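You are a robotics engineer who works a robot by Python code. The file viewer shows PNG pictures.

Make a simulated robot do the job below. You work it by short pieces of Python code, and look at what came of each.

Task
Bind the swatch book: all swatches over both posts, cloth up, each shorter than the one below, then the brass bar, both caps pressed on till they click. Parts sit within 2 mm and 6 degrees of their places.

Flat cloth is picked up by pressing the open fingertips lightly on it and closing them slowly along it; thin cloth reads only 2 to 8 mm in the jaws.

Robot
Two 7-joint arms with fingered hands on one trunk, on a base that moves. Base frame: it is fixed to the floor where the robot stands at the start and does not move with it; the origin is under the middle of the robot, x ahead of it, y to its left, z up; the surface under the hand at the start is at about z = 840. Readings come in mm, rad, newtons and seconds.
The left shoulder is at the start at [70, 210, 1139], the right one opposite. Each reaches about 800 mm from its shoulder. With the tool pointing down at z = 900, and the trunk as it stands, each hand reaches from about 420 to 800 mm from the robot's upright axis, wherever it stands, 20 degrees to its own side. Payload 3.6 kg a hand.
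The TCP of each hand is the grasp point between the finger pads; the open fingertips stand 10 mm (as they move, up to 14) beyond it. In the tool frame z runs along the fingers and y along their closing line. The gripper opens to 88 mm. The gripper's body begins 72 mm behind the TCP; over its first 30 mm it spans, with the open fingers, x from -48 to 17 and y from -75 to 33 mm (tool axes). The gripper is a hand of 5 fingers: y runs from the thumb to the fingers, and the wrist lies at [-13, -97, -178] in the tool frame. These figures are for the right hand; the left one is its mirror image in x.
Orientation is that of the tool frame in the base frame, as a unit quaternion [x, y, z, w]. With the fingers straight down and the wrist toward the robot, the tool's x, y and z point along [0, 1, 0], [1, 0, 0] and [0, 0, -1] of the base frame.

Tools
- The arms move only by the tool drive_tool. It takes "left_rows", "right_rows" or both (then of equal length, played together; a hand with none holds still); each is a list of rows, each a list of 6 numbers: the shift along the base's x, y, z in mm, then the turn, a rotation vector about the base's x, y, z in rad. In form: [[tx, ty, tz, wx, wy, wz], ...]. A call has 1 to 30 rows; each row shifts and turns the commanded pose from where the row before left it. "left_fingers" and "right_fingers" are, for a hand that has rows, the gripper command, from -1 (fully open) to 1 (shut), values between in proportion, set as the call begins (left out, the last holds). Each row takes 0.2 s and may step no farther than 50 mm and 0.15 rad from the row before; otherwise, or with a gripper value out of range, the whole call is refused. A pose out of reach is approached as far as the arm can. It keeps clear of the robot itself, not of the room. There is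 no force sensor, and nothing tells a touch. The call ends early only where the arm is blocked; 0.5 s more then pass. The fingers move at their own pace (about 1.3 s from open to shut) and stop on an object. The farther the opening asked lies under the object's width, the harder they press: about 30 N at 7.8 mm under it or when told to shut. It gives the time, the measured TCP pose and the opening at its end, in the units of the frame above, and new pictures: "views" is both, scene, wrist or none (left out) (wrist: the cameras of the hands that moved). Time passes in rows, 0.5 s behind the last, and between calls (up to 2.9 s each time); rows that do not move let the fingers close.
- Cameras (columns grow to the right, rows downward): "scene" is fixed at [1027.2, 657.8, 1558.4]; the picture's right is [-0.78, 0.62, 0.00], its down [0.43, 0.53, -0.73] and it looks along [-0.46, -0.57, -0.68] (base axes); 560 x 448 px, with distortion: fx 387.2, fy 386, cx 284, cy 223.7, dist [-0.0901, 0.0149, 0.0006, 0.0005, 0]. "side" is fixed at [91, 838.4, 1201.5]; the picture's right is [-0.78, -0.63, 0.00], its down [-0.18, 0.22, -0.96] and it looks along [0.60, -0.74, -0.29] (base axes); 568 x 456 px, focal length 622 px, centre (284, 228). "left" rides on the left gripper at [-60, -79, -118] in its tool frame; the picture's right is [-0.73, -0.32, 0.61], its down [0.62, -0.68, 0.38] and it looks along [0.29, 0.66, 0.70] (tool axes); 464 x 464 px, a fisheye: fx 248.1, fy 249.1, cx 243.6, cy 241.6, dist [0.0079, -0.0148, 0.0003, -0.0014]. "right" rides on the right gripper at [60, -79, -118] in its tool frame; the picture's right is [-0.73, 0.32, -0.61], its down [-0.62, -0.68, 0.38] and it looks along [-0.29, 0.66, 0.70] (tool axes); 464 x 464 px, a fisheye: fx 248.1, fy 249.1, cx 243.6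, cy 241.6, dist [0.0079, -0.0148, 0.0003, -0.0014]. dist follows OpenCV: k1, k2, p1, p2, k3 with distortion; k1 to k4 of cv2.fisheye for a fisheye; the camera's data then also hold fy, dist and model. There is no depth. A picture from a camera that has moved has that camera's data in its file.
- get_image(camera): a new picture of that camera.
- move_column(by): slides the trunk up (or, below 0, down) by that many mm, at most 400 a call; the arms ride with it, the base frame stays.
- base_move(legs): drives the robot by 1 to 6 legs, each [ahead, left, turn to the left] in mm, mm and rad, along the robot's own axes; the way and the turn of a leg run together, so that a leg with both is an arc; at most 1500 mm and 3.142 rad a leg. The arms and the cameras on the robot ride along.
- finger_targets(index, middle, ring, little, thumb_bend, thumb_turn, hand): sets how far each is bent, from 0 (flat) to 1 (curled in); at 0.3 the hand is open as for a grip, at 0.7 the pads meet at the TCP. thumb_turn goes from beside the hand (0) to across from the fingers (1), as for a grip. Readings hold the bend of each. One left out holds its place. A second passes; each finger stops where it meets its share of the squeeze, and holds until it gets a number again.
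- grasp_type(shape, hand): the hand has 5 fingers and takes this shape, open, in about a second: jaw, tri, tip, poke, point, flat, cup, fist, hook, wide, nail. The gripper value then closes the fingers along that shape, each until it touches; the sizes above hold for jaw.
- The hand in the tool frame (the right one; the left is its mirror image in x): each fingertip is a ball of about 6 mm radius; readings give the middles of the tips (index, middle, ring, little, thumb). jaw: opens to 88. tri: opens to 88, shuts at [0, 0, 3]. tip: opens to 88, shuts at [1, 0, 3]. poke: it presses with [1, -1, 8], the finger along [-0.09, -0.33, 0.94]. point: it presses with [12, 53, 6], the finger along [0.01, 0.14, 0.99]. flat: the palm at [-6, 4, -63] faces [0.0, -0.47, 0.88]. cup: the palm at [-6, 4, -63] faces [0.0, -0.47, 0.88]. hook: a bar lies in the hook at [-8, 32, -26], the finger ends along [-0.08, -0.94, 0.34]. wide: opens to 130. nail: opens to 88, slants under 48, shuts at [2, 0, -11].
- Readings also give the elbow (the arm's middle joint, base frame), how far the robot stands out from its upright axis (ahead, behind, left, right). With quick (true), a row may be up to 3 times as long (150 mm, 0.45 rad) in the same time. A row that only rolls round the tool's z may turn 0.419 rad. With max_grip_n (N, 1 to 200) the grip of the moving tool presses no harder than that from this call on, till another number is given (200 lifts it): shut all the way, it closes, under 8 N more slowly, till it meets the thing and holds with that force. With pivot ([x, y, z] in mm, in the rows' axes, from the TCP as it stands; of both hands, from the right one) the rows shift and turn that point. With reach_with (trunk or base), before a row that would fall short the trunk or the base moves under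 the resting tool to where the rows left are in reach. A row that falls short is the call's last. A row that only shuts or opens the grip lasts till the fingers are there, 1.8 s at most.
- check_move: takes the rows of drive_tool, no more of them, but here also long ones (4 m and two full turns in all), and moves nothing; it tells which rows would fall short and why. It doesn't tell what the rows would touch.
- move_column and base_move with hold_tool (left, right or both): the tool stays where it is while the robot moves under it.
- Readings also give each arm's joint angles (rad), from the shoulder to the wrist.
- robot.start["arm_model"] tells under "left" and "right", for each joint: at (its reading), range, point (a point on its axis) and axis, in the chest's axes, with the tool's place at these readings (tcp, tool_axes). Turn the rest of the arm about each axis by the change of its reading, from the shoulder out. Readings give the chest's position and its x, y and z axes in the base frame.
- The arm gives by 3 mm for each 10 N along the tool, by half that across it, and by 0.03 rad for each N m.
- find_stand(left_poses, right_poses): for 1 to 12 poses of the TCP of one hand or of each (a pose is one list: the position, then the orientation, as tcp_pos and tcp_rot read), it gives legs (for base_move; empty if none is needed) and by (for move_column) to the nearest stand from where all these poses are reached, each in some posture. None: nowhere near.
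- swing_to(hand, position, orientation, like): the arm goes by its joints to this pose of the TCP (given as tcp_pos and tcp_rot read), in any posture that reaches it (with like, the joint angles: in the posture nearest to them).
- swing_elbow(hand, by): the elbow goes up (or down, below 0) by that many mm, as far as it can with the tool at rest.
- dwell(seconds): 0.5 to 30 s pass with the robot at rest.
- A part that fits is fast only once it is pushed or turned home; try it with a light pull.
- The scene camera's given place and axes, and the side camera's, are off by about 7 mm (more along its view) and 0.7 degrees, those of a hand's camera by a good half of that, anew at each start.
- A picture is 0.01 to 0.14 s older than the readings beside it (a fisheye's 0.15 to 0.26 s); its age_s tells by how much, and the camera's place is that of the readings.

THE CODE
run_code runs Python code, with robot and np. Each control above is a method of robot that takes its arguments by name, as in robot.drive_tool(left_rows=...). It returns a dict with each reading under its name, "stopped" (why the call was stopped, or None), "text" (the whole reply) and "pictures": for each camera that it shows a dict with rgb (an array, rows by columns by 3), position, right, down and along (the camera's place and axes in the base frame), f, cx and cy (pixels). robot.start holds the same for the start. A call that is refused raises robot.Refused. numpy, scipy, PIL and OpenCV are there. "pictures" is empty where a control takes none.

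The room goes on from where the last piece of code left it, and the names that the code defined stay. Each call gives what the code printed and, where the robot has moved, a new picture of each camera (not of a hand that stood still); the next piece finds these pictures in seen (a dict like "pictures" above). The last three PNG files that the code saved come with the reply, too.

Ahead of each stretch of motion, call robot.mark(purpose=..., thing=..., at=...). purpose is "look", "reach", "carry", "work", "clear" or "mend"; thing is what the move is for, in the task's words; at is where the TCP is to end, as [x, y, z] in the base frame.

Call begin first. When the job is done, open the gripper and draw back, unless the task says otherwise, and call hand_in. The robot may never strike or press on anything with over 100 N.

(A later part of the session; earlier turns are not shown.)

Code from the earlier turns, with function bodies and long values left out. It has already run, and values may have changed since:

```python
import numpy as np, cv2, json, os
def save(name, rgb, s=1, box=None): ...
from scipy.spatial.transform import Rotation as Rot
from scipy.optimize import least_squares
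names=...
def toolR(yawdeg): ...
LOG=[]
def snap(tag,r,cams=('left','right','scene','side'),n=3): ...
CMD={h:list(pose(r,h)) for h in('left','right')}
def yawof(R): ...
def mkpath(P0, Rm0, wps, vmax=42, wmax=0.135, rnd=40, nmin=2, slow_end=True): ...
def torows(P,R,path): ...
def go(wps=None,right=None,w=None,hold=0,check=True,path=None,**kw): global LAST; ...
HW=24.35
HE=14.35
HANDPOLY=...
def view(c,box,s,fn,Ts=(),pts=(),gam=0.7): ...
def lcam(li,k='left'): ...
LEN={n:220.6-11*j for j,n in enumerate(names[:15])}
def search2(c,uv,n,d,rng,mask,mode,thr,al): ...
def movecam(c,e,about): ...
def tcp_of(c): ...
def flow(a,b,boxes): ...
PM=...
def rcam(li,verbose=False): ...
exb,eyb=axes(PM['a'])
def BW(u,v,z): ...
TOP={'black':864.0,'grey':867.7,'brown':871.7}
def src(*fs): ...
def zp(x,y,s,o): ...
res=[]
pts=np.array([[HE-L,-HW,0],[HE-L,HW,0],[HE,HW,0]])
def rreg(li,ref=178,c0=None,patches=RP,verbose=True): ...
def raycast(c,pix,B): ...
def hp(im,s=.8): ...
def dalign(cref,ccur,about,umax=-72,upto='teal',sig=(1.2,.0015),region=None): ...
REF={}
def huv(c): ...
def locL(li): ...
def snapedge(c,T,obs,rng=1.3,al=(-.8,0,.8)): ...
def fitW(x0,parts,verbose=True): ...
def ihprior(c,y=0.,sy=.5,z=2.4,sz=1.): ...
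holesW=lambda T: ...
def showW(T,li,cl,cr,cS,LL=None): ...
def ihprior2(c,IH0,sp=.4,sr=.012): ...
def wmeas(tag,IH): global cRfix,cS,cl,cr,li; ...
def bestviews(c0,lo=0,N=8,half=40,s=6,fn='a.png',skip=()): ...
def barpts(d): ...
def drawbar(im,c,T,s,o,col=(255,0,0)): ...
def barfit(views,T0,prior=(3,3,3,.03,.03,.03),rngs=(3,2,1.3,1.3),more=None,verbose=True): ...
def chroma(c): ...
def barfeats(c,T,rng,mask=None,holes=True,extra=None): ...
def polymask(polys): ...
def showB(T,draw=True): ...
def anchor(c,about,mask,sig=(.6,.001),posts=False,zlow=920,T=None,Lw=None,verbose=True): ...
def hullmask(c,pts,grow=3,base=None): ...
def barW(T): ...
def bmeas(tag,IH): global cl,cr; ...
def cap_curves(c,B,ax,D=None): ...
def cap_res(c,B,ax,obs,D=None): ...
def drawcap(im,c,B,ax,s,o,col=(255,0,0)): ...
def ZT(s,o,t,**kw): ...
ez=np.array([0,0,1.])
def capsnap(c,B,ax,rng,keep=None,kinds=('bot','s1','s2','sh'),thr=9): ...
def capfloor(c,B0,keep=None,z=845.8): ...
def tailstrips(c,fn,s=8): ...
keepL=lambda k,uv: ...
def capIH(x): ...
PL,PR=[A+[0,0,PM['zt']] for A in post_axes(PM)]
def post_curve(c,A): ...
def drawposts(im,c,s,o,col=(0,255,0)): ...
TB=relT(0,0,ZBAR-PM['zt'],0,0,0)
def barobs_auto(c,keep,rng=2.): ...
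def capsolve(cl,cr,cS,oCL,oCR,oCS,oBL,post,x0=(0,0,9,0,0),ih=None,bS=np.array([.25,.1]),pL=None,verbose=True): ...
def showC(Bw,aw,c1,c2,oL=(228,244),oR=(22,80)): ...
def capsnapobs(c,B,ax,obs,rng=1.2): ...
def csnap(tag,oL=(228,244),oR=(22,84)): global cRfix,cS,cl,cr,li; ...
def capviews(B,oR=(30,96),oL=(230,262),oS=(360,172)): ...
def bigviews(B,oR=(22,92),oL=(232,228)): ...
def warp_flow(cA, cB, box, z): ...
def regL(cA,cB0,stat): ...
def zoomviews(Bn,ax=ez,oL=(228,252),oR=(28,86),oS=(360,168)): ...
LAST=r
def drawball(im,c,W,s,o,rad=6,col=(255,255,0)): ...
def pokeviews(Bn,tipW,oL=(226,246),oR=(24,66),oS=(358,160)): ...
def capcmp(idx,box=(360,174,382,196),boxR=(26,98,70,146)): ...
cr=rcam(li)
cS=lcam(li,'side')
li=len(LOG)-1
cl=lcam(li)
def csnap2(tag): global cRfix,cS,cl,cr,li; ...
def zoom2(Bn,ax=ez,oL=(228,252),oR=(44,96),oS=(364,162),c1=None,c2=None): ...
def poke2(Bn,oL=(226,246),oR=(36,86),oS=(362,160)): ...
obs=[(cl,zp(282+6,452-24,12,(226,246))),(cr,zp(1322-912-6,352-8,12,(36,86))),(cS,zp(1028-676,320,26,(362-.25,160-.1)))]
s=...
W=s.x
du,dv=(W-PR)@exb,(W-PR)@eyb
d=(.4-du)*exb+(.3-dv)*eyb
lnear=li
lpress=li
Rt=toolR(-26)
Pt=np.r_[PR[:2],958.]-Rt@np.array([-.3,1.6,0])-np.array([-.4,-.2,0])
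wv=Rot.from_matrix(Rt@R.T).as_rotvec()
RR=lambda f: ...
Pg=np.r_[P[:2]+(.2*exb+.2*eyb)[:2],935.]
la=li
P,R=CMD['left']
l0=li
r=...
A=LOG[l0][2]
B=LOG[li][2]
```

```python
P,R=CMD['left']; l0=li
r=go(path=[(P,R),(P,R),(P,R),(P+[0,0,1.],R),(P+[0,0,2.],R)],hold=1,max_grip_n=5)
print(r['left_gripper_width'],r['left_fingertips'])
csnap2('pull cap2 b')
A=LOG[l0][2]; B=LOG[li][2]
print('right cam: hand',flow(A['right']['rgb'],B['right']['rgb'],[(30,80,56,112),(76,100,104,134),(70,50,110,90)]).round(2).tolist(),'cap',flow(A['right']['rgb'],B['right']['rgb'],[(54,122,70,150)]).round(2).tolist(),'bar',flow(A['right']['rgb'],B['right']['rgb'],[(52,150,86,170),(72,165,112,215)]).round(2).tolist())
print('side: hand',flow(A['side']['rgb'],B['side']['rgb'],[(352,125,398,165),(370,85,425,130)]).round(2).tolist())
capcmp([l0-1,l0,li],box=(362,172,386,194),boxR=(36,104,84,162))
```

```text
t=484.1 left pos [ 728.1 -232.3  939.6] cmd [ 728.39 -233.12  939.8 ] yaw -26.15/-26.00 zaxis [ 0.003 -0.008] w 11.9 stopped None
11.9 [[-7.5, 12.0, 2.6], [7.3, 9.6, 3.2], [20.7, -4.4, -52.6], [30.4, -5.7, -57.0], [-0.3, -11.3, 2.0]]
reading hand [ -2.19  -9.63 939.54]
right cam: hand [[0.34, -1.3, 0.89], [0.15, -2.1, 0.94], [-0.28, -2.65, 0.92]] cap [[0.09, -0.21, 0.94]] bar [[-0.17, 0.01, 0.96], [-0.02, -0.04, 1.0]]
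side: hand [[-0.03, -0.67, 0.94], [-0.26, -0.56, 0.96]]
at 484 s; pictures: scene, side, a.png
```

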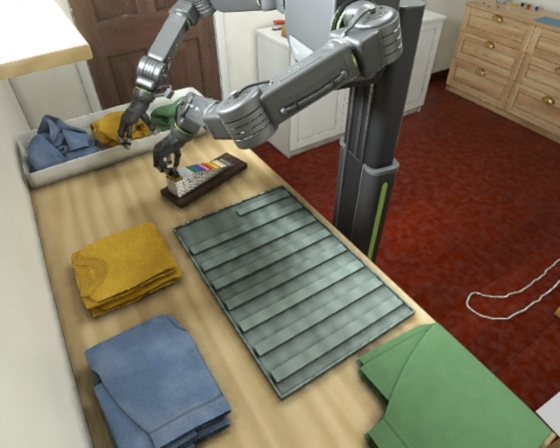

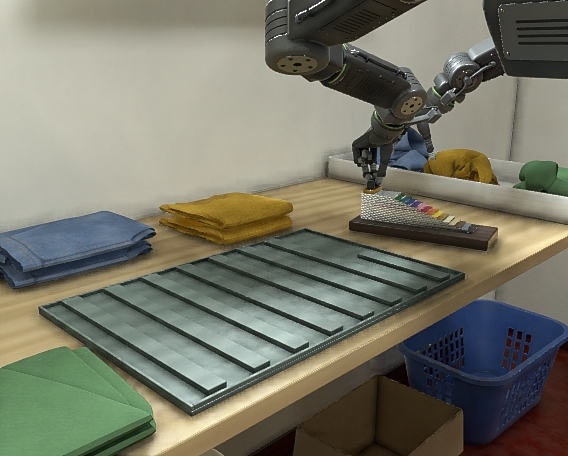

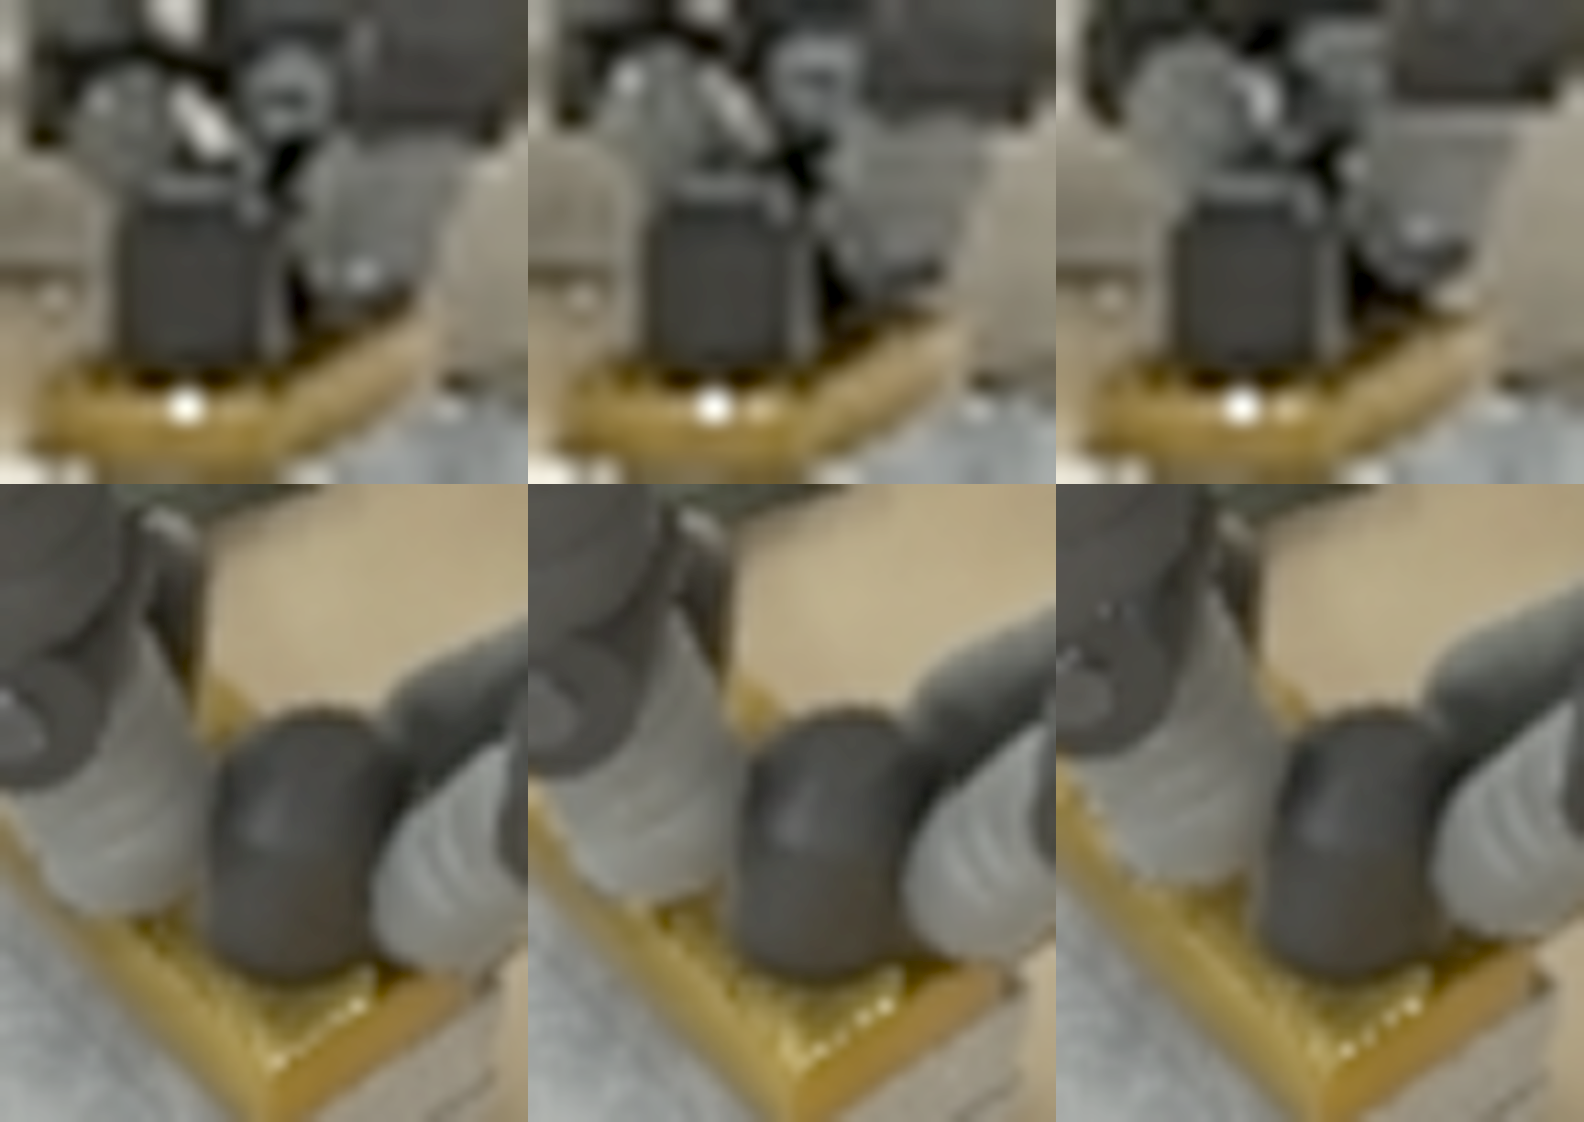

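```python
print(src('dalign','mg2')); print(list(REF.keys()))
for i in list(REF.keys())+list(range(176,197)):
    r_=LOG[i][1]
    if 'left_tcp_pos' in r_: print(i,LOG[i][0],r_['left_tcp_pos'],round(yawof(Rot.from_quat(r_['left_tcp_rot']).as_matrix()),1),r_.get('left_gripper_width'))
print(HE,HW,LEN)
save('a.png',np.concatenate([np.asarray(LOG[i][2]['left']['rgb']).astype(np.uint8) for i in list(REF.keys())[:3]],1))
```

```text
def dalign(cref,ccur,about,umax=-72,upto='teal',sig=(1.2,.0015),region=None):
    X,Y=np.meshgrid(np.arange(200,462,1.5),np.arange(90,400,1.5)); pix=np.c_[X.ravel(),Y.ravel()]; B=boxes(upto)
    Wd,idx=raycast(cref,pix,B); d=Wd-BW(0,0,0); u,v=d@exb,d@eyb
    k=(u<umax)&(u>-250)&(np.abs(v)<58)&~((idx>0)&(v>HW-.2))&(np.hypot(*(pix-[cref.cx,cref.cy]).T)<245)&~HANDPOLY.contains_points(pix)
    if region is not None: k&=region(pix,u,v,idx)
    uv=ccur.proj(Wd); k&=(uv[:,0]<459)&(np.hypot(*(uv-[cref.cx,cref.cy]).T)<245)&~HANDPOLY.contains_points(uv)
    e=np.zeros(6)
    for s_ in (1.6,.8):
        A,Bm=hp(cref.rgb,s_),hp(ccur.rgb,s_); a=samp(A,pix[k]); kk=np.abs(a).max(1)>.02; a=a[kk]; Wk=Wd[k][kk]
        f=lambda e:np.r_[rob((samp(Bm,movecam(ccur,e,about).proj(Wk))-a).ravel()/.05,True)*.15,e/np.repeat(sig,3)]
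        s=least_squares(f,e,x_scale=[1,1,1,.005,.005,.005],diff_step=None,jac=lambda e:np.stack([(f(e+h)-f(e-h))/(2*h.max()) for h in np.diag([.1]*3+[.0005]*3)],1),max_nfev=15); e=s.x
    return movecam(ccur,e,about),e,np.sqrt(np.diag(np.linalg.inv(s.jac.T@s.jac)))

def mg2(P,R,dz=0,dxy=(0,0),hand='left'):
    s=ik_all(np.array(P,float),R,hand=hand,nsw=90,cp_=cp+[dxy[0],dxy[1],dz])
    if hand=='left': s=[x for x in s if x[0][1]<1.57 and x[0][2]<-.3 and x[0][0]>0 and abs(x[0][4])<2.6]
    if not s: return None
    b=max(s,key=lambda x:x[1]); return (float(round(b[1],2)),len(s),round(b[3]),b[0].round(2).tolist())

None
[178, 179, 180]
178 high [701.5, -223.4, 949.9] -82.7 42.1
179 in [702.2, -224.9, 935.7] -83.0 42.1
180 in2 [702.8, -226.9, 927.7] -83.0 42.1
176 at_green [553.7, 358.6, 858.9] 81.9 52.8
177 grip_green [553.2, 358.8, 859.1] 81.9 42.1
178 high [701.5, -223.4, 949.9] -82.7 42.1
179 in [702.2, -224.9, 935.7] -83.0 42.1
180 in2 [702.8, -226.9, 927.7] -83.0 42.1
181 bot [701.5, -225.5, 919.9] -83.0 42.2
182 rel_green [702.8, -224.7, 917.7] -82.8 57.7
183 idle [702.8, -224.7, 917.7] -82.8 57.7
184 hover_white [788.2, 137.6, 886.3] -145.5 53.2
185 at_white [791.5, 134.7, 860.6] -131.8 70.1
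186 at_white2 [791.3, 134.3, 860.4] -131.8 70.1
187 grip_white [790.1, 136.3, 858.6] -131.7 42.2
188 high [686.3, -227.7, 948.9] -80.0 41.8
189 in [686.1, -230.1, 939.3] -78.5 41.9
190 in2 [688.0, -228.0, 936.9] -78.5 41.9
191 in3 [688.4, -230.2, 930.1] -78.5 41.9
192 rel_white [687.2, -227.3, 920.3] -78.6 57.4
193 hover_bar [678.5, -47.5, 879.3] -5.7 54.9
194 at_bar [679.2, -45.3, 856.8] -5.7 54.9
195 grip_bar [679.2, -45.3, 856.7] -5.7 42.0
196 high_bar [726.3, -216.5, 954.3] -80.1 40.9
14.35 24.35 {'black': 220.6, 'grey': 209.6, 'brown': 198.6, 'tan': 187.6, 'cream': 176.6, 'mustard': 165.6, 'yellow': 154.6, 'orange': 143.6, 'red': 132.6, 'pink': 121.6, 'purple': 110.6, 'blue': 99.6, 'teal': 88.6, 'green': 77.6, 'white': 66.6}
at 484 s; pictures: a.png
```

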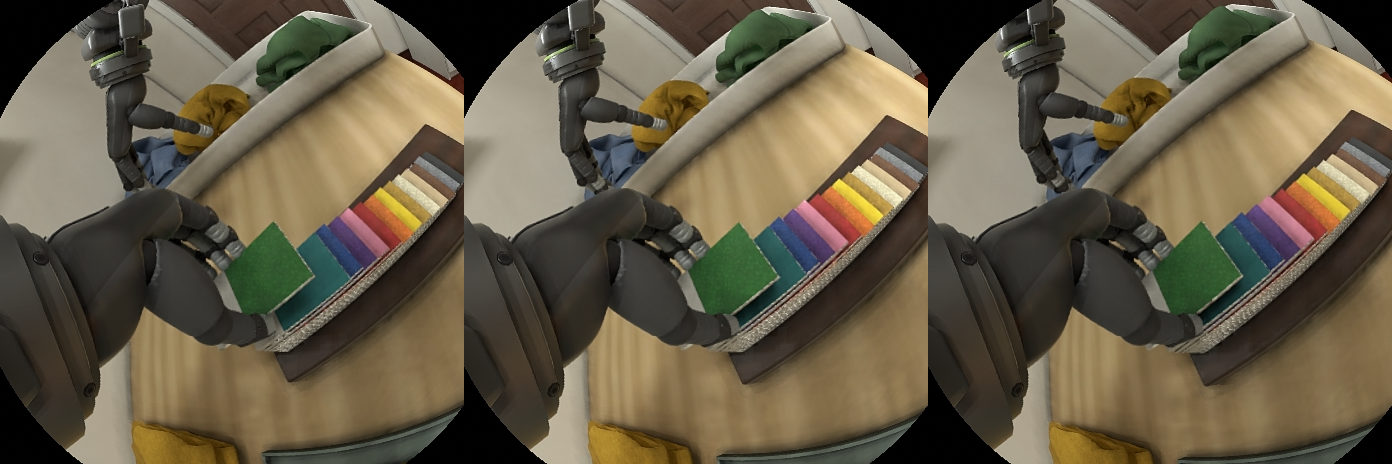

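```python
import copy
c0=lcam(li); P0,R0=tcp_of(c0)
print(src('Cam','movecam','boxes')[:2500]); print(HANDPOLY.vertices)
pts=np.array([BW(0,0,0)+(HE-LEN[m])*exb+v*eyb+[0,0,TOP[m]] for m in names[:15] for v in (HW,-HW)]+[PL+[0,0,5],PR+[0,0,5]]+[BW(0,0,0)+u*exb+v*eyb+[0,0,860] for u in (-235,) for v in (42,-42)])
def projAt(P,R,W): return c0.proj((W-P)@R@R0.T+P0)
res=[]
for yaw in range(-60,11,10):
    R=toolR(yaw)
    for x in range(540,701,20):
        for y in range(-240,-59,20):
            for z in (950,970,990,1010):
                P=np.array([x,y,z],float); d=P-BW(0,0,0); u,v=d@exb,d@eyb
                dist=min(np.linalg.norm(P-q) for q in pts[:32]); dist=min(dist,np.linalg.norm(P-(pts[:30].reshape(15,2,3).mean(1)),axis=1).min())
                if dist<95: continue
                uv=projAt(P,R,pts); ok=(np.hypot(*(uv-[243.6,241.6]).T)<240)&(uv[:,0]<458)&(uv[:,1]<458)
                ok&=~HANDPOLY.contains_points(uv,radius=25)&~HANDPOLY.contains_points(uv,radius=-25)
                if not ok[:30].all() or not ok[32:].all(): continue
                sc=np.linalg.norm(projAt(P,R,pts[:30]+eyb)-uv[:30],axis=1); cam=P+R@np.array([-60,-79,-118.]); 
                res.append((round(sc[:12].mean(),2),round(sc.min(),2),yaw,x,y,z,int(ok[30:32].sum()),round((cam-BW(0,0,0))@eyb),round(dist)))
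res.sort(reverse=True); [print(r_) for r_ in res[:12]]; print(); [print(r_) for r_ in [q for q in res if q[6]==2][:12]]
```

```text
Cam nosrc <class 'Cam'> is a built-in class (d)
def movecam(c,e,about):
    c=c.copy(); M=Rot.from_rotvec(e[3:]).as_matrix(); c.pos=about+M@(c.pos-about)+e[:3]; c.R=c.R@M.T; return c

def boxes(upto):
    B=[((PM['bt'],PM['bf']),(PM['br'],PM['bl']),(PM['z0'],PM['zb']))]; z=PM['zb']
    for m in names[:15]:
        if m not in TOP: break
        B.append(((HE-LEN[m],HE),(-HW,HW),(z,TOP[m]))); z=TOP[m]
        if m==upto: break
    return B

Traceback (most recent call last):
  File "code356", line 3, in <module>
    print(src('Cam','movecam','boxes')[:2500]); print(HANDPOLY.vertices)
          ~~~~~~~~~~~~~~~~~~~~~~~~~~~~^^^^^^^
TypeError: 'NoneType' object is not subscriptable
at 484 s; pictures: none, as the robot has not moved
```

```python
print(HANDPOLY.vertices.tolist(),PM)
pts=np.array([BW(0,0,0)+(HE-LEN[m])*exb+v*eyb+[0,0,TOP[m]] for m in names[:15] for v in (HW,-HW)]+[PL+[0,0,5],PR+[0,0,5]]+[BW(0,0,0)+PM['bt']*exb+v*eyb+[0,0,860] for v in (PM['bl'],PM['br'])])
def projAt(P,R,W): return c0.proj((W-P)@R@R0.T+P0)
res=[]
for yaw in range(-60,11,10):
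    R=toolR(yaw)
    for x in range(540,701,20):
        for y in range(-240,-59,20):
            for z in (950,970,990,1010):
                P=np.array([x,y,z],float)
                dist=min(np.linalg.norm(P-pts[:32],axis=1).min(),np.linalg.norm(P-(pts[:30].reshape(15,2,3).mean(1)),axis=1).min())
                if dist<95: continue
                uv=projAt(P,R,pts); ok=(np.hypot(*(uv-[243.6,241.6]).T)<240)&(uv[:,0]<458)&(uv[:,1]<458)
                ok&=~HANDPOLY.contains_points(uv,radius=25)&~HANDPOLY.contains_points(uv,radius=-25)
                if not ok[:30].all() or not ok[32:].all(): continue
                sc=np.linalg.norm(projAt(P,R,pts[:30]+eyb)-uv[:30],axis=1); cam=P+R@np.array([-60,-79,-118.]); 
                res.append((round(float(sc[:12].mean()),2),round(float(sc.min()),2),yaw,x,y,z,int(ok[30:32].sum()),round((cam-BW(0,0,0))@eyb),round(dist)))
res.sort(reverse=True); [print(r_) for r_ in res[:12]]; print(); [print(r_) for r_ in [q for q in res if q[6]==2][:12]]
```

```text
Traceback (most recent call last):
  File "code357", line 1, in <module>
    print(HANDPOLY.vertices.tolist(),PM)
          ^^^^^^^^^^^^^^^^^
AttributeError: 'MPath' object has no attribute 'vertices'
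at 484 s; pictures: none, as the robot has not moved
```

```python
print(PM)
pts=np.array([BW(0,0,0)+(HE-LEN[m])*exb+v*eyb+[0,0,TOP[m]] for m in names[:15] for v in (HW,-HW)]+[PL+[0,0,5],PR+[0,0,5]]+[BW(0,0,0)+PM['bt']*exb+v*eyb+[0,0,860] for v in (PM['bl'],PM['br'])])
def projAt(P,R,W): return c0.proj((W-P)@R@R0.T+P0)
res=[]
for yaw in range(-60,11,10):
    R=toolR(yaw)
    for x in range(540,701,20):
        for y in range(-240,-59,20):
            for z in (950,970,990,1010):
                P=np.array([x,y,z],float)
                dist=min(np.linalg.norm(P-pts[:32],axis=1).min(),np.linalg.norm(P-(pts[:30].reshape(15,2,3).mean(1)),axis=1).min())
                if dist<95: continue
                uv=projAt(P,R,pts); ok=(np.hypot(*(uv-[243.6,241.6]).T)<240)&(uv[:,0]<458)&(uv[:,1]<458)
                if not ok.all(): continue
                ok&=(uv[:,0]>292)|(uv[:,1]<165)
                if not ok[:30].all() or not ok[32:].all(): continue
                sc=np.linalg.norm(projAt(P,R,pts[:30]+eyb)-uv[:30],axis=1); cam=P+R@np.array([-60,-79,-118.]); 
                res.append((round(float(sc[:12].mean()),2),round(float(sc.min()),2),yaw,x,y,z,int(ok[30:32].sum()),round((cam-BW(0,0,0))@eyb),round(dist)))
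res.sort(reverse=True); [print(r_) for r_ in res[:14]]; print(); [print(r_) for r_ in [q for q in res if q[6]==2][:12]]
```

```text
{'x': np.float64(726.6520457499794), 'y': np.float64(-221.16633534991405), 'a': np.float64(0.18390344005013862), 'zt': np.float64(933.3977897708602), 'r': np.float64(2.94236963382973), 'r2': np.float64(1.872590904785342), 'tl': np.float64(3.372050688037496), 'bf': np.float64(28.56428649986815), 'bt': np.float64(-239.70195396495026), 'bl': np.float64(47.71082594355987), 'br': np.float64(-49.99870895472009), 'zb': 860.7, 'z0': 842.5}
(0.86, 0.7, 10, 540, -100, 950, 2, 136, 145)
(0.83, 0.68, 10, 540, -100, 970, 2, 136, 155)
(0.78, 0.66, 0, 580, -100, 1010, 1, 146, 166)
(0.76, 0.63, 0, 560, -80, 950, 2, 169, 157)
(0.74, 0.62, 0, 560, -80, 970, 2, 169, 165)
(0.73, 0.61, 10, 540, -80, 1010, 2, 155, 193)
(0.73, 0.61, 0, 540, -80, 950, 2, 173, 163)
(0.72, 0.6, 0, 540, -80, 970, 2, 173, 171)
(0.72, 0.6, -10, 580, -80, 950, 2, 183, 152)
(0.71, 0.65, -50, 700, -140, 1010, 0, 161, 102)
(0.7, 0.6, -10, 600, -80, 1010, 1, 179, 173)
(0.69, 0.59, -10, 560, -80, 950, 2, 186, 157)
(0.69, 0.58, 0, 560, -60, 970, 2, 189, 182)
(0.69, 0.58, 0, 560, -60, 950, 2, 189, 175)

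(0.86, 0.7, 10, 540, -100, 950, 2, 136, 145)
(0.83, 0.68, 10, 540, -100, 970, 2, 136, 155)
(0.76, 0.63, 0, 560, -80, 950, 2, 169, 157)
(0.74, 0.62, 0, 560, -80, 970, 2, 169, 165)
(0.73, 0.61, 10, 540, -80, 1010, 2, 155, 193)
(0.73, 0.61, 0, 540, -80, 950, 2, 173, 163)
(0.72, 0.6, 0, 540, -80, 970, 2, 173, 171)
(0.72, 0.6, -10, 580, -80, 950, 2, 183, 152)
(0.69, 0.59, -10, 560, -80, 950, 2, 186, 157)
(0.69, 0.58, 0, 560, -60, 970, 2, 189, 182)
(0.69, 0.58, 0, 560, -60, 950, 2, 189, 175)
(0.68, 0.57, 0, 560, -60, 990, 2, 189, 191)
at 484 s; pictures: none, as the robot has not moved
```

```python
res=[]
for yaw in range(-40,31,10):
    R=toolR(yaw)
    for x in range(460,661,20):
        for y in range(-260,-99,20):
            for z in (950,970,990):
                P=np.array([x,y,z],float)
                dist=min(np.linalg.norm(P-pts[:32],axis=1).min(),np.linalg.norm(P-(pts[:30].reshape(15,2,3).mean(1)),axis=1).min())
                if dist<100: continue
                uv=projAt(P,R,pts); ok=(np.hypot(*(uv-[243.6,241.6]).T)<240)&(uv[:,0]<458)&(uv[:,1]<458)
                if not ok.all(): continue
                ok&=(uv[:,0]>282)|(uv[:,1]<165)
                if not ok[:22].all() or not ok[32:].all(): continue
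                sc=np.linalg.norm(projAt(P,R,pts[:30]+eyb)-uv[:30],axis=1); cam=P+R@np.array([-60,-79,-118.]); 
                res.append((round(float(sc[:12].mean()),2),yaw,x,y,z,int(ok[:32].sum()),round((cam-BW(0,0,0))@eyb),round(dist)))
res.sort(reverse=True); [print(r_) for r_ in res[:16]]
P,R=CMD['left']
for q in res[:6]:
    Pg=np.array(q[2:5],float); path=[(P+[0,0,45],R),((P+Pg)/2*[1,1,0]+[0,0,990],toolR((-26+q[1])/2)),(Pg,toolR(q[1]))]
    print(q,robot.check_move(left_rows=torows(P,R,path))['text'].split('\n')[0][:200])
```

```text
(1.09, 30, 520, -160, 950, 30, 48, 107)
(1.08, 30, 580, -200, 990, 28, -2, 102)
(1.08, 30, 540, -180, 970, 28, 25, 104)
(1.07, 20, 580, -200, 990, 26, 13, 102)
(1.05, 10, 580, -200, 990, 24, 30, 102)
(1.04, 30, 560, -200, 990, 28, 1, 109)
(1.03, 10, 580, -180, 990, 26, 50, 107)
(1.02, 30, 520, -160, 970, 30, 48, 121)
(1.02, 20, 560, -180, 990, 28, 37, 114)
(1.02, 20, 540, -160, 970, 28, 60, 114)
(1.02, 10, 560, -160, 970, 25, 73, 107)
(1.01, 30, 540, -180, 990, 30, 25, 121)
(1.01, 30, 540, -200, 990, 27, 5, 115)
(1.01, 0, 580, -140, 950, 27, 106, 101)
(1.01, 0, 580, -160, 970, 24, 87, 100)
(1.0, 30, 500, -140, 950, 32, 71, 127)
(1.09, 30, 520, -160, 950, 30, 48, 107) every row is in reach
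(1.08, 30, 580, -200, 990, 28, -2, 102) every row is in reach
(1.08, 30, 540, -180, 970, 28, 25, 104) every row is in reach
(1.07, 20, 580, -200, 990, 26, 13, 102) every row is in reach
(1.05, 10, 580, -200, 990, 24, 30, 102) every row is in reach
(1.04, 30, 560, -200, 990, 28, 1, 109) every row is in reach
at 484 s; pictures: scene, side
```

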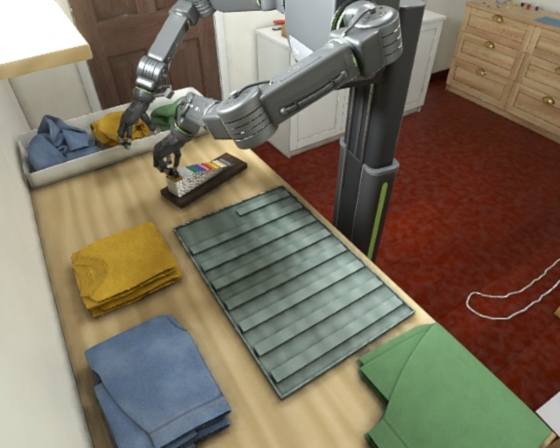

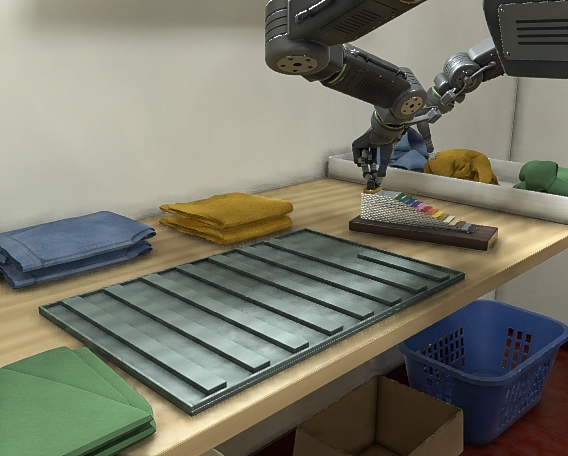

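```python
P,R=CMD['left']; Pg=np.array([545,-168,985.])
robot.mark(purpose='clear',thing='the bound swatch book',at=[float(v) for v in Pg])
path=[(P-[0,0,1],R),(P-[0,0,1],R),(P+[0,0,6],R)]+mkpath(P+[0,0,6],R,[(P+[0,0,48],-24),(Pg,20)],rnd=25)
print(len(path),np.round([p for p,_ in path],0).tolist())
r=go(path=path,left_fingers=-1,hold=1,max_grip_n=200)
snap('final view',r,('left','right','scene','side'),4); li=len(LOG)-1; cl=lcam(li); cS=lcam(li,'side'); cRfix=rreg(li,verbose=False); cr=rcam(li)
print(r['left_gripper_width'])
save('a.png',view(cl,(200,90,464,400),4,None,gam=.75))
b=view(cr,(22,92,98,180),10,None,gam=.6); b2=b.copy(); [drawcap(b2,cr,Q-[0,0,10.1],ez,10,(22,92)) for Q in (PL,PR)]; drawbar(b2,cr,TB,10,(22,92),(0,200,255)); save('b.png',np.concatenate([b,b2],1))
save('c.png',view(cS,(342,170,502,254),10,None,gam=.8))
```

```text
14 [[728.0, -233.0, 939.0], [728.0, -233.0, 939.0], [728.0, -233.0, 946.0], [728.0, -233.0, 950.0], [728.0, -233.0, 961.0], [728.0, -233.0, 972.0], [723.0, -231.0, 982.0], [705.0, -225.0, 987.0], [673.0, -213.0, 987.0], [640.0, -202.0, 986.0], [608.0, -190.0, 986.0], [575.0, -179.0, 985.0], [553.0, -171.0, 985.0], [545.0, -168.0, 985.0]]
t=487.4 left pos [ 545.2 -168.9  985.8] cmd [ 545. -168.  985.] yaw -6.32/-6.16 zaxis [ 0.006 -0.013] w 82.0 stopped None
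82.0
at 487 s; pictures: scene, left, side, a.png, b.png, c.png
```

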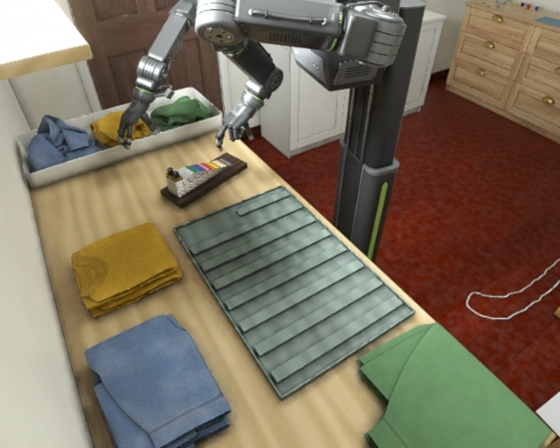

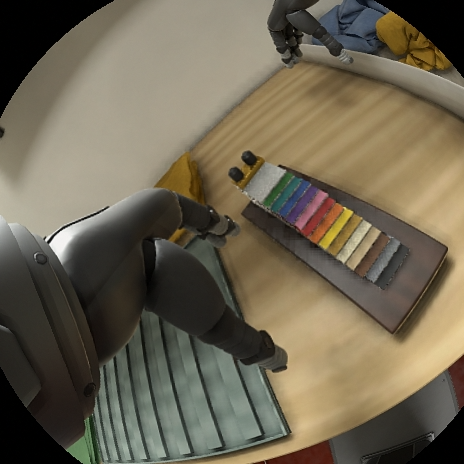

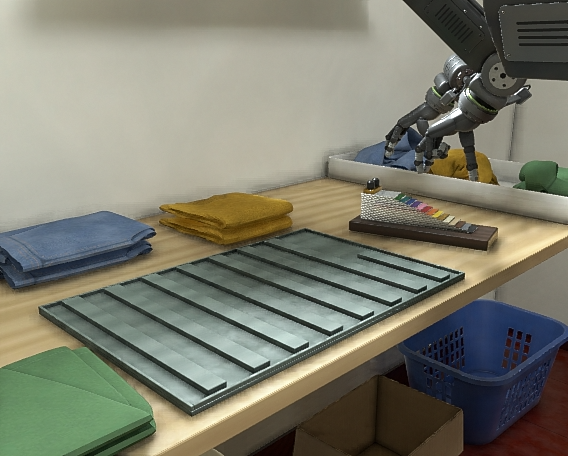

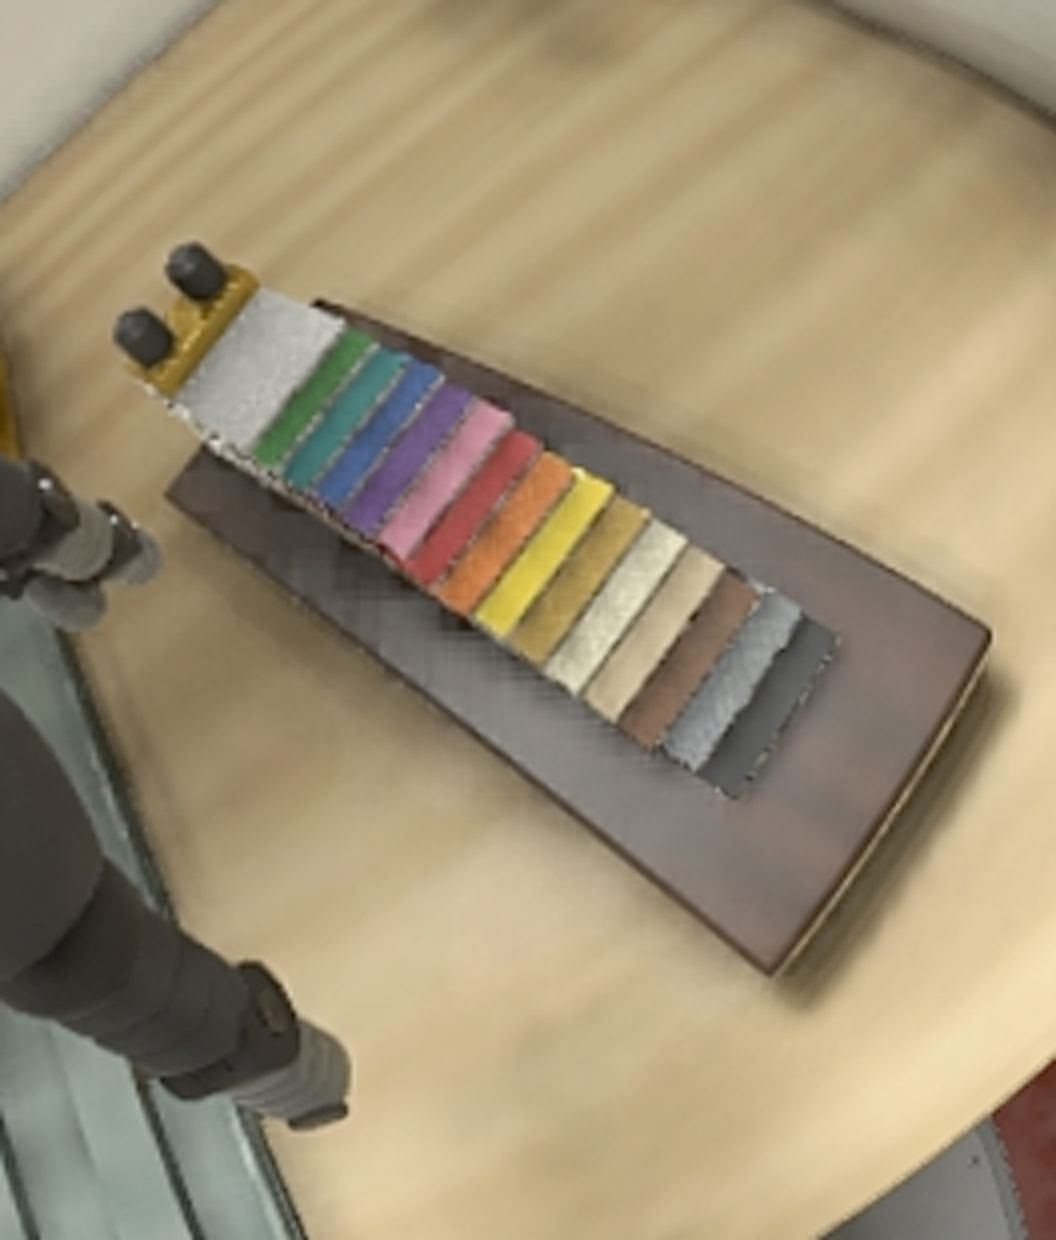

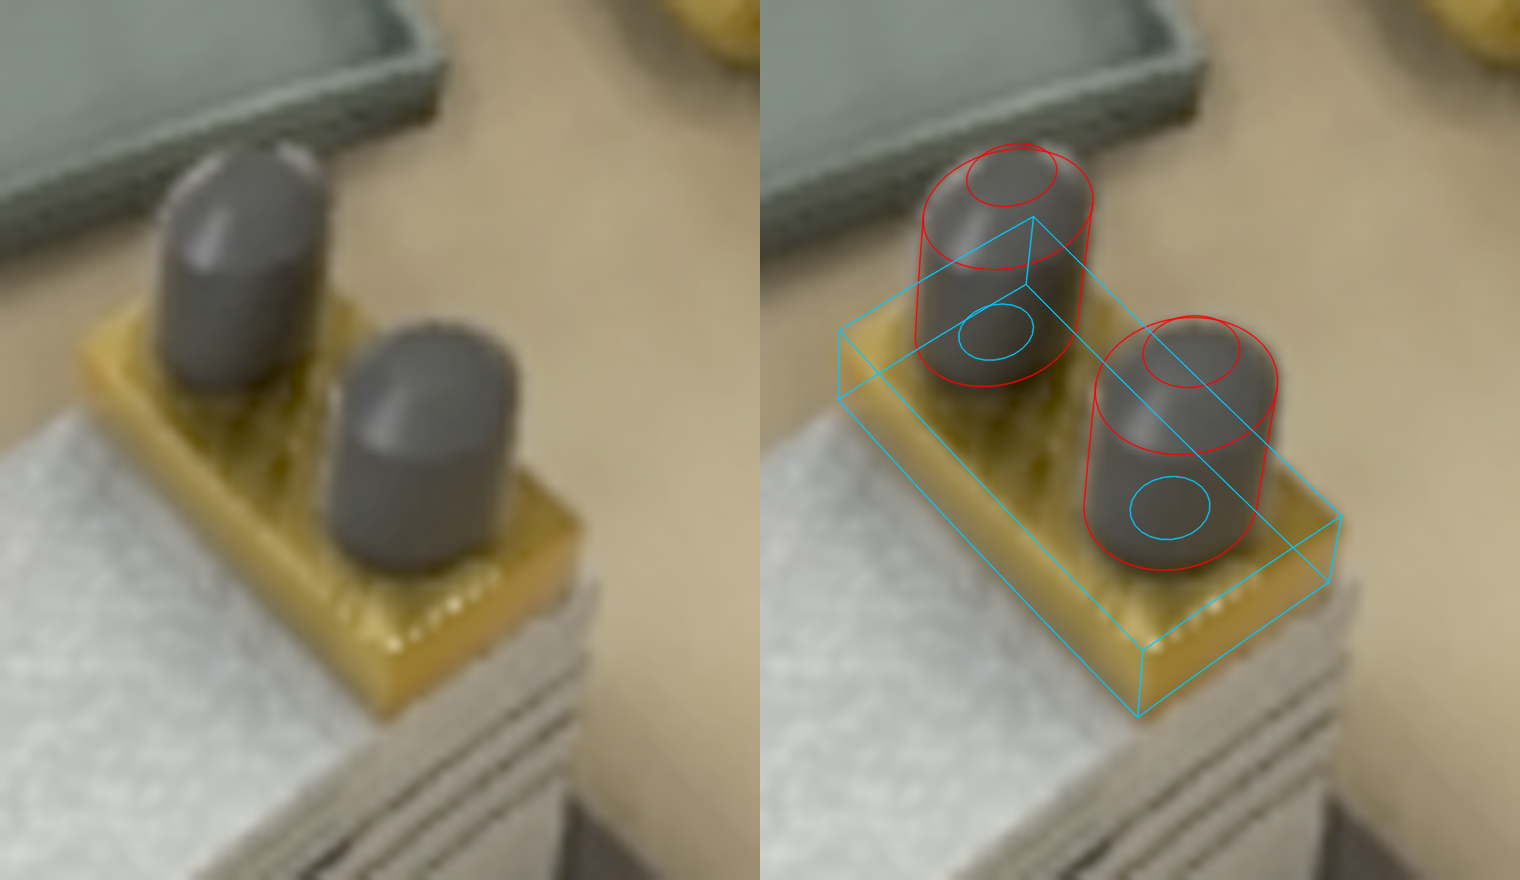

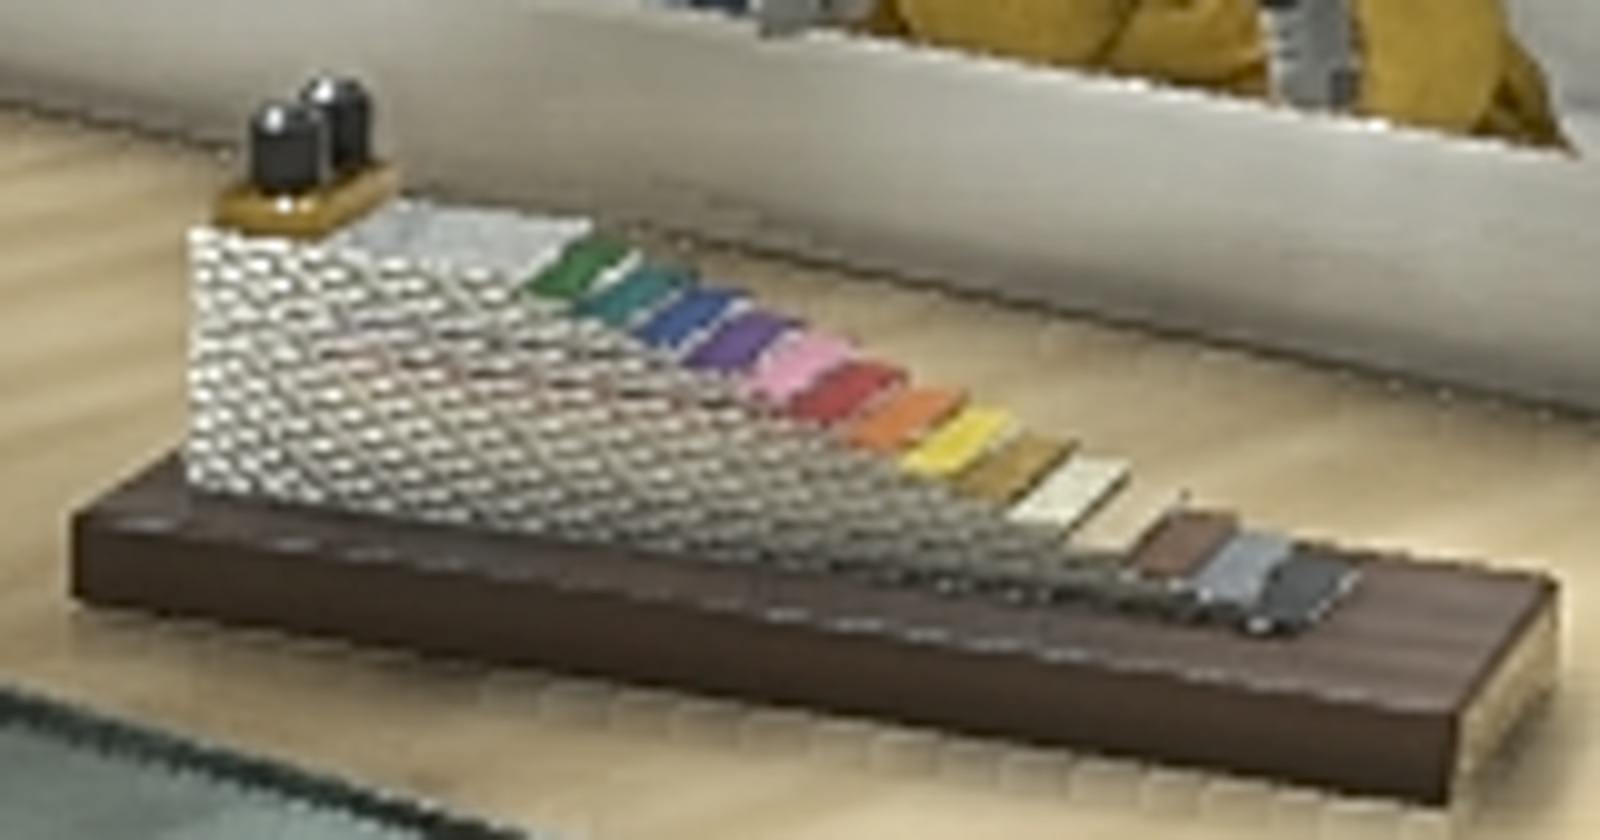

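```python
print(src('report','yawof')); print(yawof(CMD['left'][1]),LAST['left_tcp_rot'],yawof(tcp_of(cl)[1]))
def Bp(u,v,z): return BW(0,0,0)+np.asarray(u)[...,None]*exb+np.asarray(v)[...,None]*eyb+np.asarray(z)[...,None]*ez
def topview(c,z,u0,u1,v0,v1,s):
    us=u1-(np.arange(int((u1-u0)*s))+.5)/s; vs=v1-(np.arange(int((v1-v0)*s))+.5)/s; U_,V_=np.meshgrid(us,vs,indexing='ij')
    uv=c.proj(Bp(U_.ravel(),V_.ravel(),np.full(U_.size,z))).reshape(*U_.shape,2).astype(np.float32)
    im=cv2.remap(np.asarray(c.rgb).astype(np.uint8),uv[...,0],uv[...,1],cv2.INTER_CUBIC); return np.clip(255*(im/255.)**.7,0,255).astype(np.uint8)
im=topview(cl,860.7,-255,40,-65,65,5)
for v in (PM['bl'],PM['br']): im[::4,int((65-v)*5)]=(0,255,0)
for u in (PM['bf'],PM['bt']): im[int((40-u)*5),::4]=(0,255,0)
save('a.png',im); save('b.png',tailstrips(cl,None))
```

```text
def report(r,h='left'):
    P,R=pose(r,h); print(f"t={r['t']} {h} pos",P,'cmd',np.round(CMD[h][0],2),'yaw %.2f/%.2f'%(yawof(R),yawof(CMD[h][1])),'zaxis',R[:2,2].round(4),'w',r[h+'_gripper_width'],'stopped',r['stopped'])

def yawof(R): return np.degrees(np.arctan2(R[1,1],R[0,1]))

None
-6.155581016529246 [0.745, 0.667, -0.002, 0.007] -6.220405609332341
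at 487 s; pictures: a.png, b.png
```

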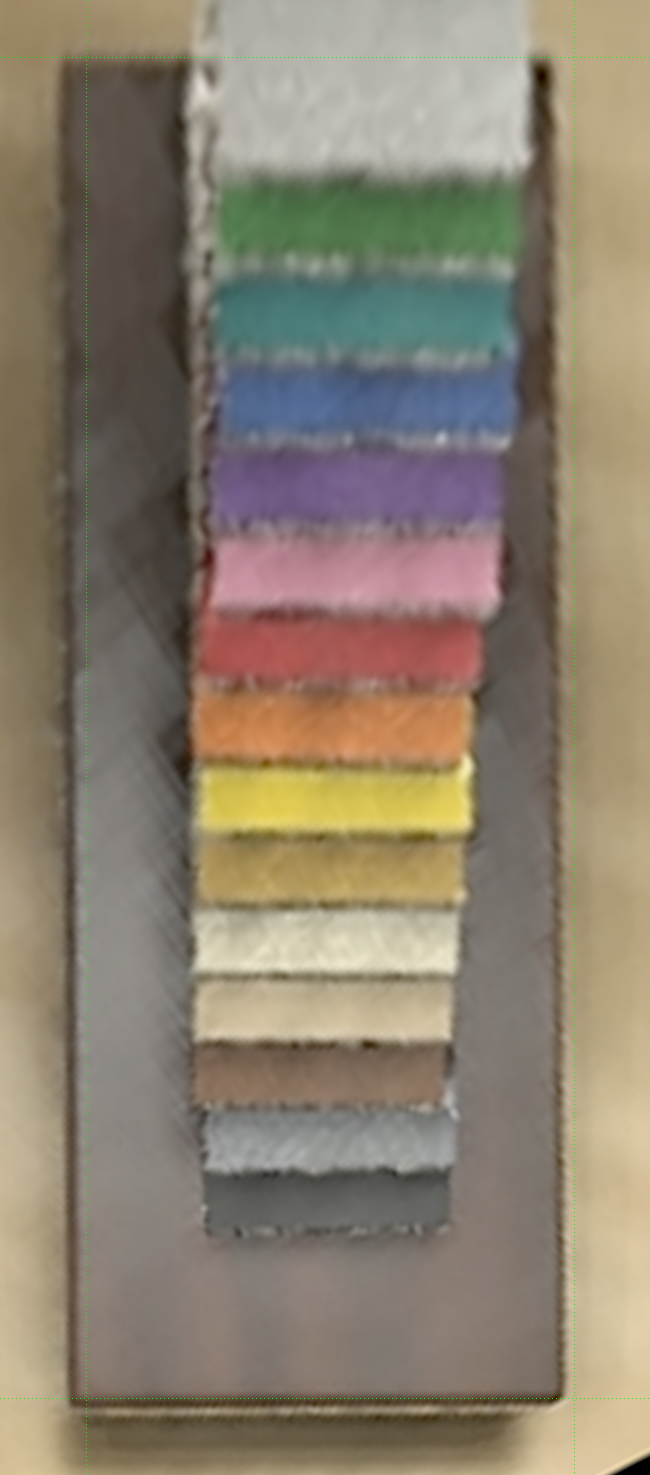

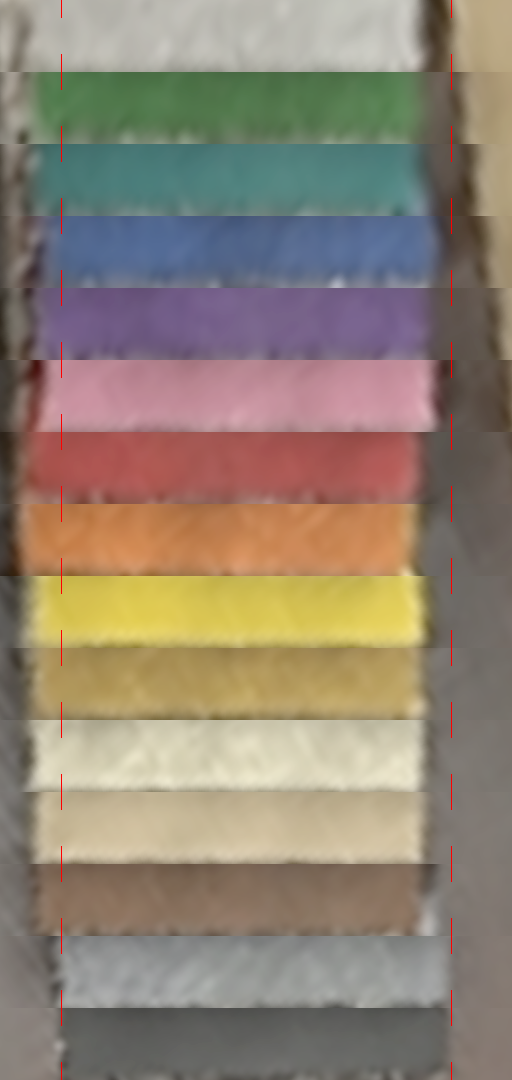

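```python
R0=np.array([[0,1.,0],[1,0,0],[0,0,-1]]); print(yawof(toolR(20)))
ab=tcp_of(cl)[0]
def board_obs(c,rng,hw,bt,bf):
    out=[]
    segs=[('L',np.linspace(bt+6,20,30),hw),('R',np.linspace(bt+6,5,30),-hw)]
    for k,us,v in segs:
        W=Bp(us,np.full(len(us),v),np.full(len(us),860.7)); uv=c.proj(W); d=c.proj(W+exb)-uv; d/=np.linalg.norm(d,axis=1)[:,None]; n=np.c_[-d[:,1],d[:,0]]
        ok,m,_=search2(c,uv,n,d,rng,None,None,12,(-1,0,1)); out+=[(k,p) for p in m[ok]]
    for k,vs,u in (('T',np.linspace(-hw+5,hw-5,14),bt),('F',np.linspace(32,hw-4,4),bf)):
        W=Bp(np.full(len(vs),u),vs,np.full(len(vs),860.7)); uv=c.proj(W); d=c.proj(W+eyb)-uv; d/=np.linalg.norm(d,axis=1)[:,None]; n=np.c_[-d[:,1],d[:,0]]
        ok,m,_=search2(c,uv,n,d,min(rng,2),None,None,12,(-1,0,1)); out+=[(k,p) for p in m[ok]]
    return out
def uvof(c,p,z): d=c.atz(np.atleast_2d(p),z)-BW(0,0,0); return np.c_[d@exb,d@eyb]
# caps, picked by eye in a zoom
o=(222,144); v=view(cl,(*o,o[0]+56,o[1]+56),16,None,gam=.6); v2=v.copy(); [drawcap(v2,cl,Q-[0,0,10.1],ez,16,o) for Q in (PL,PR)]; drawbar(v2,cl,TB,16,o,(0,200,255)); save('a.png',np.concatenate([v,v2],1))
c_=movecam(cl,np.r_[-4*eyb,0,0,0],ab); ob=board_obs(c_,3.5,48.85,PM['bt'],PM['bf'])
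for k in 'LRTF': print(k,uvof(cl,np.array([p for kk,p in ob if kk==k]),860.7).round(1).tolist())
```

```text
20.0
L [[-233.7, 51.7], [-225.0, 51.7], [-216.2, 51.7], [-207.5, 51.9], [-198.7, 51.9], [-190.0, 52.0], [-181.3, 49.5], [-172.5, 52.0], [-163.8, 49.6], [-155.0, 49.6], [-146.3, 49.8], [-137.5, 49.8], [-128.8, 49.8], [-120.0, 49.7], [-111.3, 49.8], [-102.5, 50.0], [-93.8, 49.8], [-85.0, 49.8], [-76.3, 50.1], [-67.5, 50.2], [-58.7, 52.0], [-50.0, 50.1], [-41.2, 52.6], [-32.5, 52.3], [-23.7, 53.4], [-15.0, 53.1], [-6.2, 52.9], [2.5, 53.4], [11.3, 53.4], [20.0, 53.4]]
R [[-233.9, -48.0], [-225.6, -48.0], [-217.3, -48.0], [-209.0, -47.9], [-200.8, -47.9], [-192.5, -47.7], [-184.2, -47.8], [-175.9, -47.5], [-167.7, -47.7], [-159.4, -47.7], [-151.1, -47.5], [-142.9, -47.4], [-134.6, -47.5], [-126.3, -47.3], [-118.1, -47.0], [-109.8, -47.3], [-101.6, -46.9], [-93.3, -47.0], [-85.1, -46.8], [-76.9, -46.6], [-68.6, -46.8], [-60.4, -46.5], [-52.1, -46.7], [-44.0, -46.3], [-35.8, -46.2], [-27.5, -46.2], [-19.2, -46.2], [-11.0, -46.3], [-2.8, -46.0], [5.5, -46.2]]
T [[-241.0, -39.9], [-241.3, -33.2], [-241.3, -26.5], [-241.2, -19.7], [-241.3, -12.9], [-241.3, -6.2], [-241.3, 0.6], [-241.4, 7.3], [-241.4, 14.1], [-241.5, 20.8], [-241.6, 27.5], [-241.6, 34.3], [-241.6, 41.1], [-241.6, 47.8]]
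F [[28.4, 36.0], [28.3, 40.3], [28.4, 44.6], [28.3, 48.9]]
at 487 s; pictures: a.png
```

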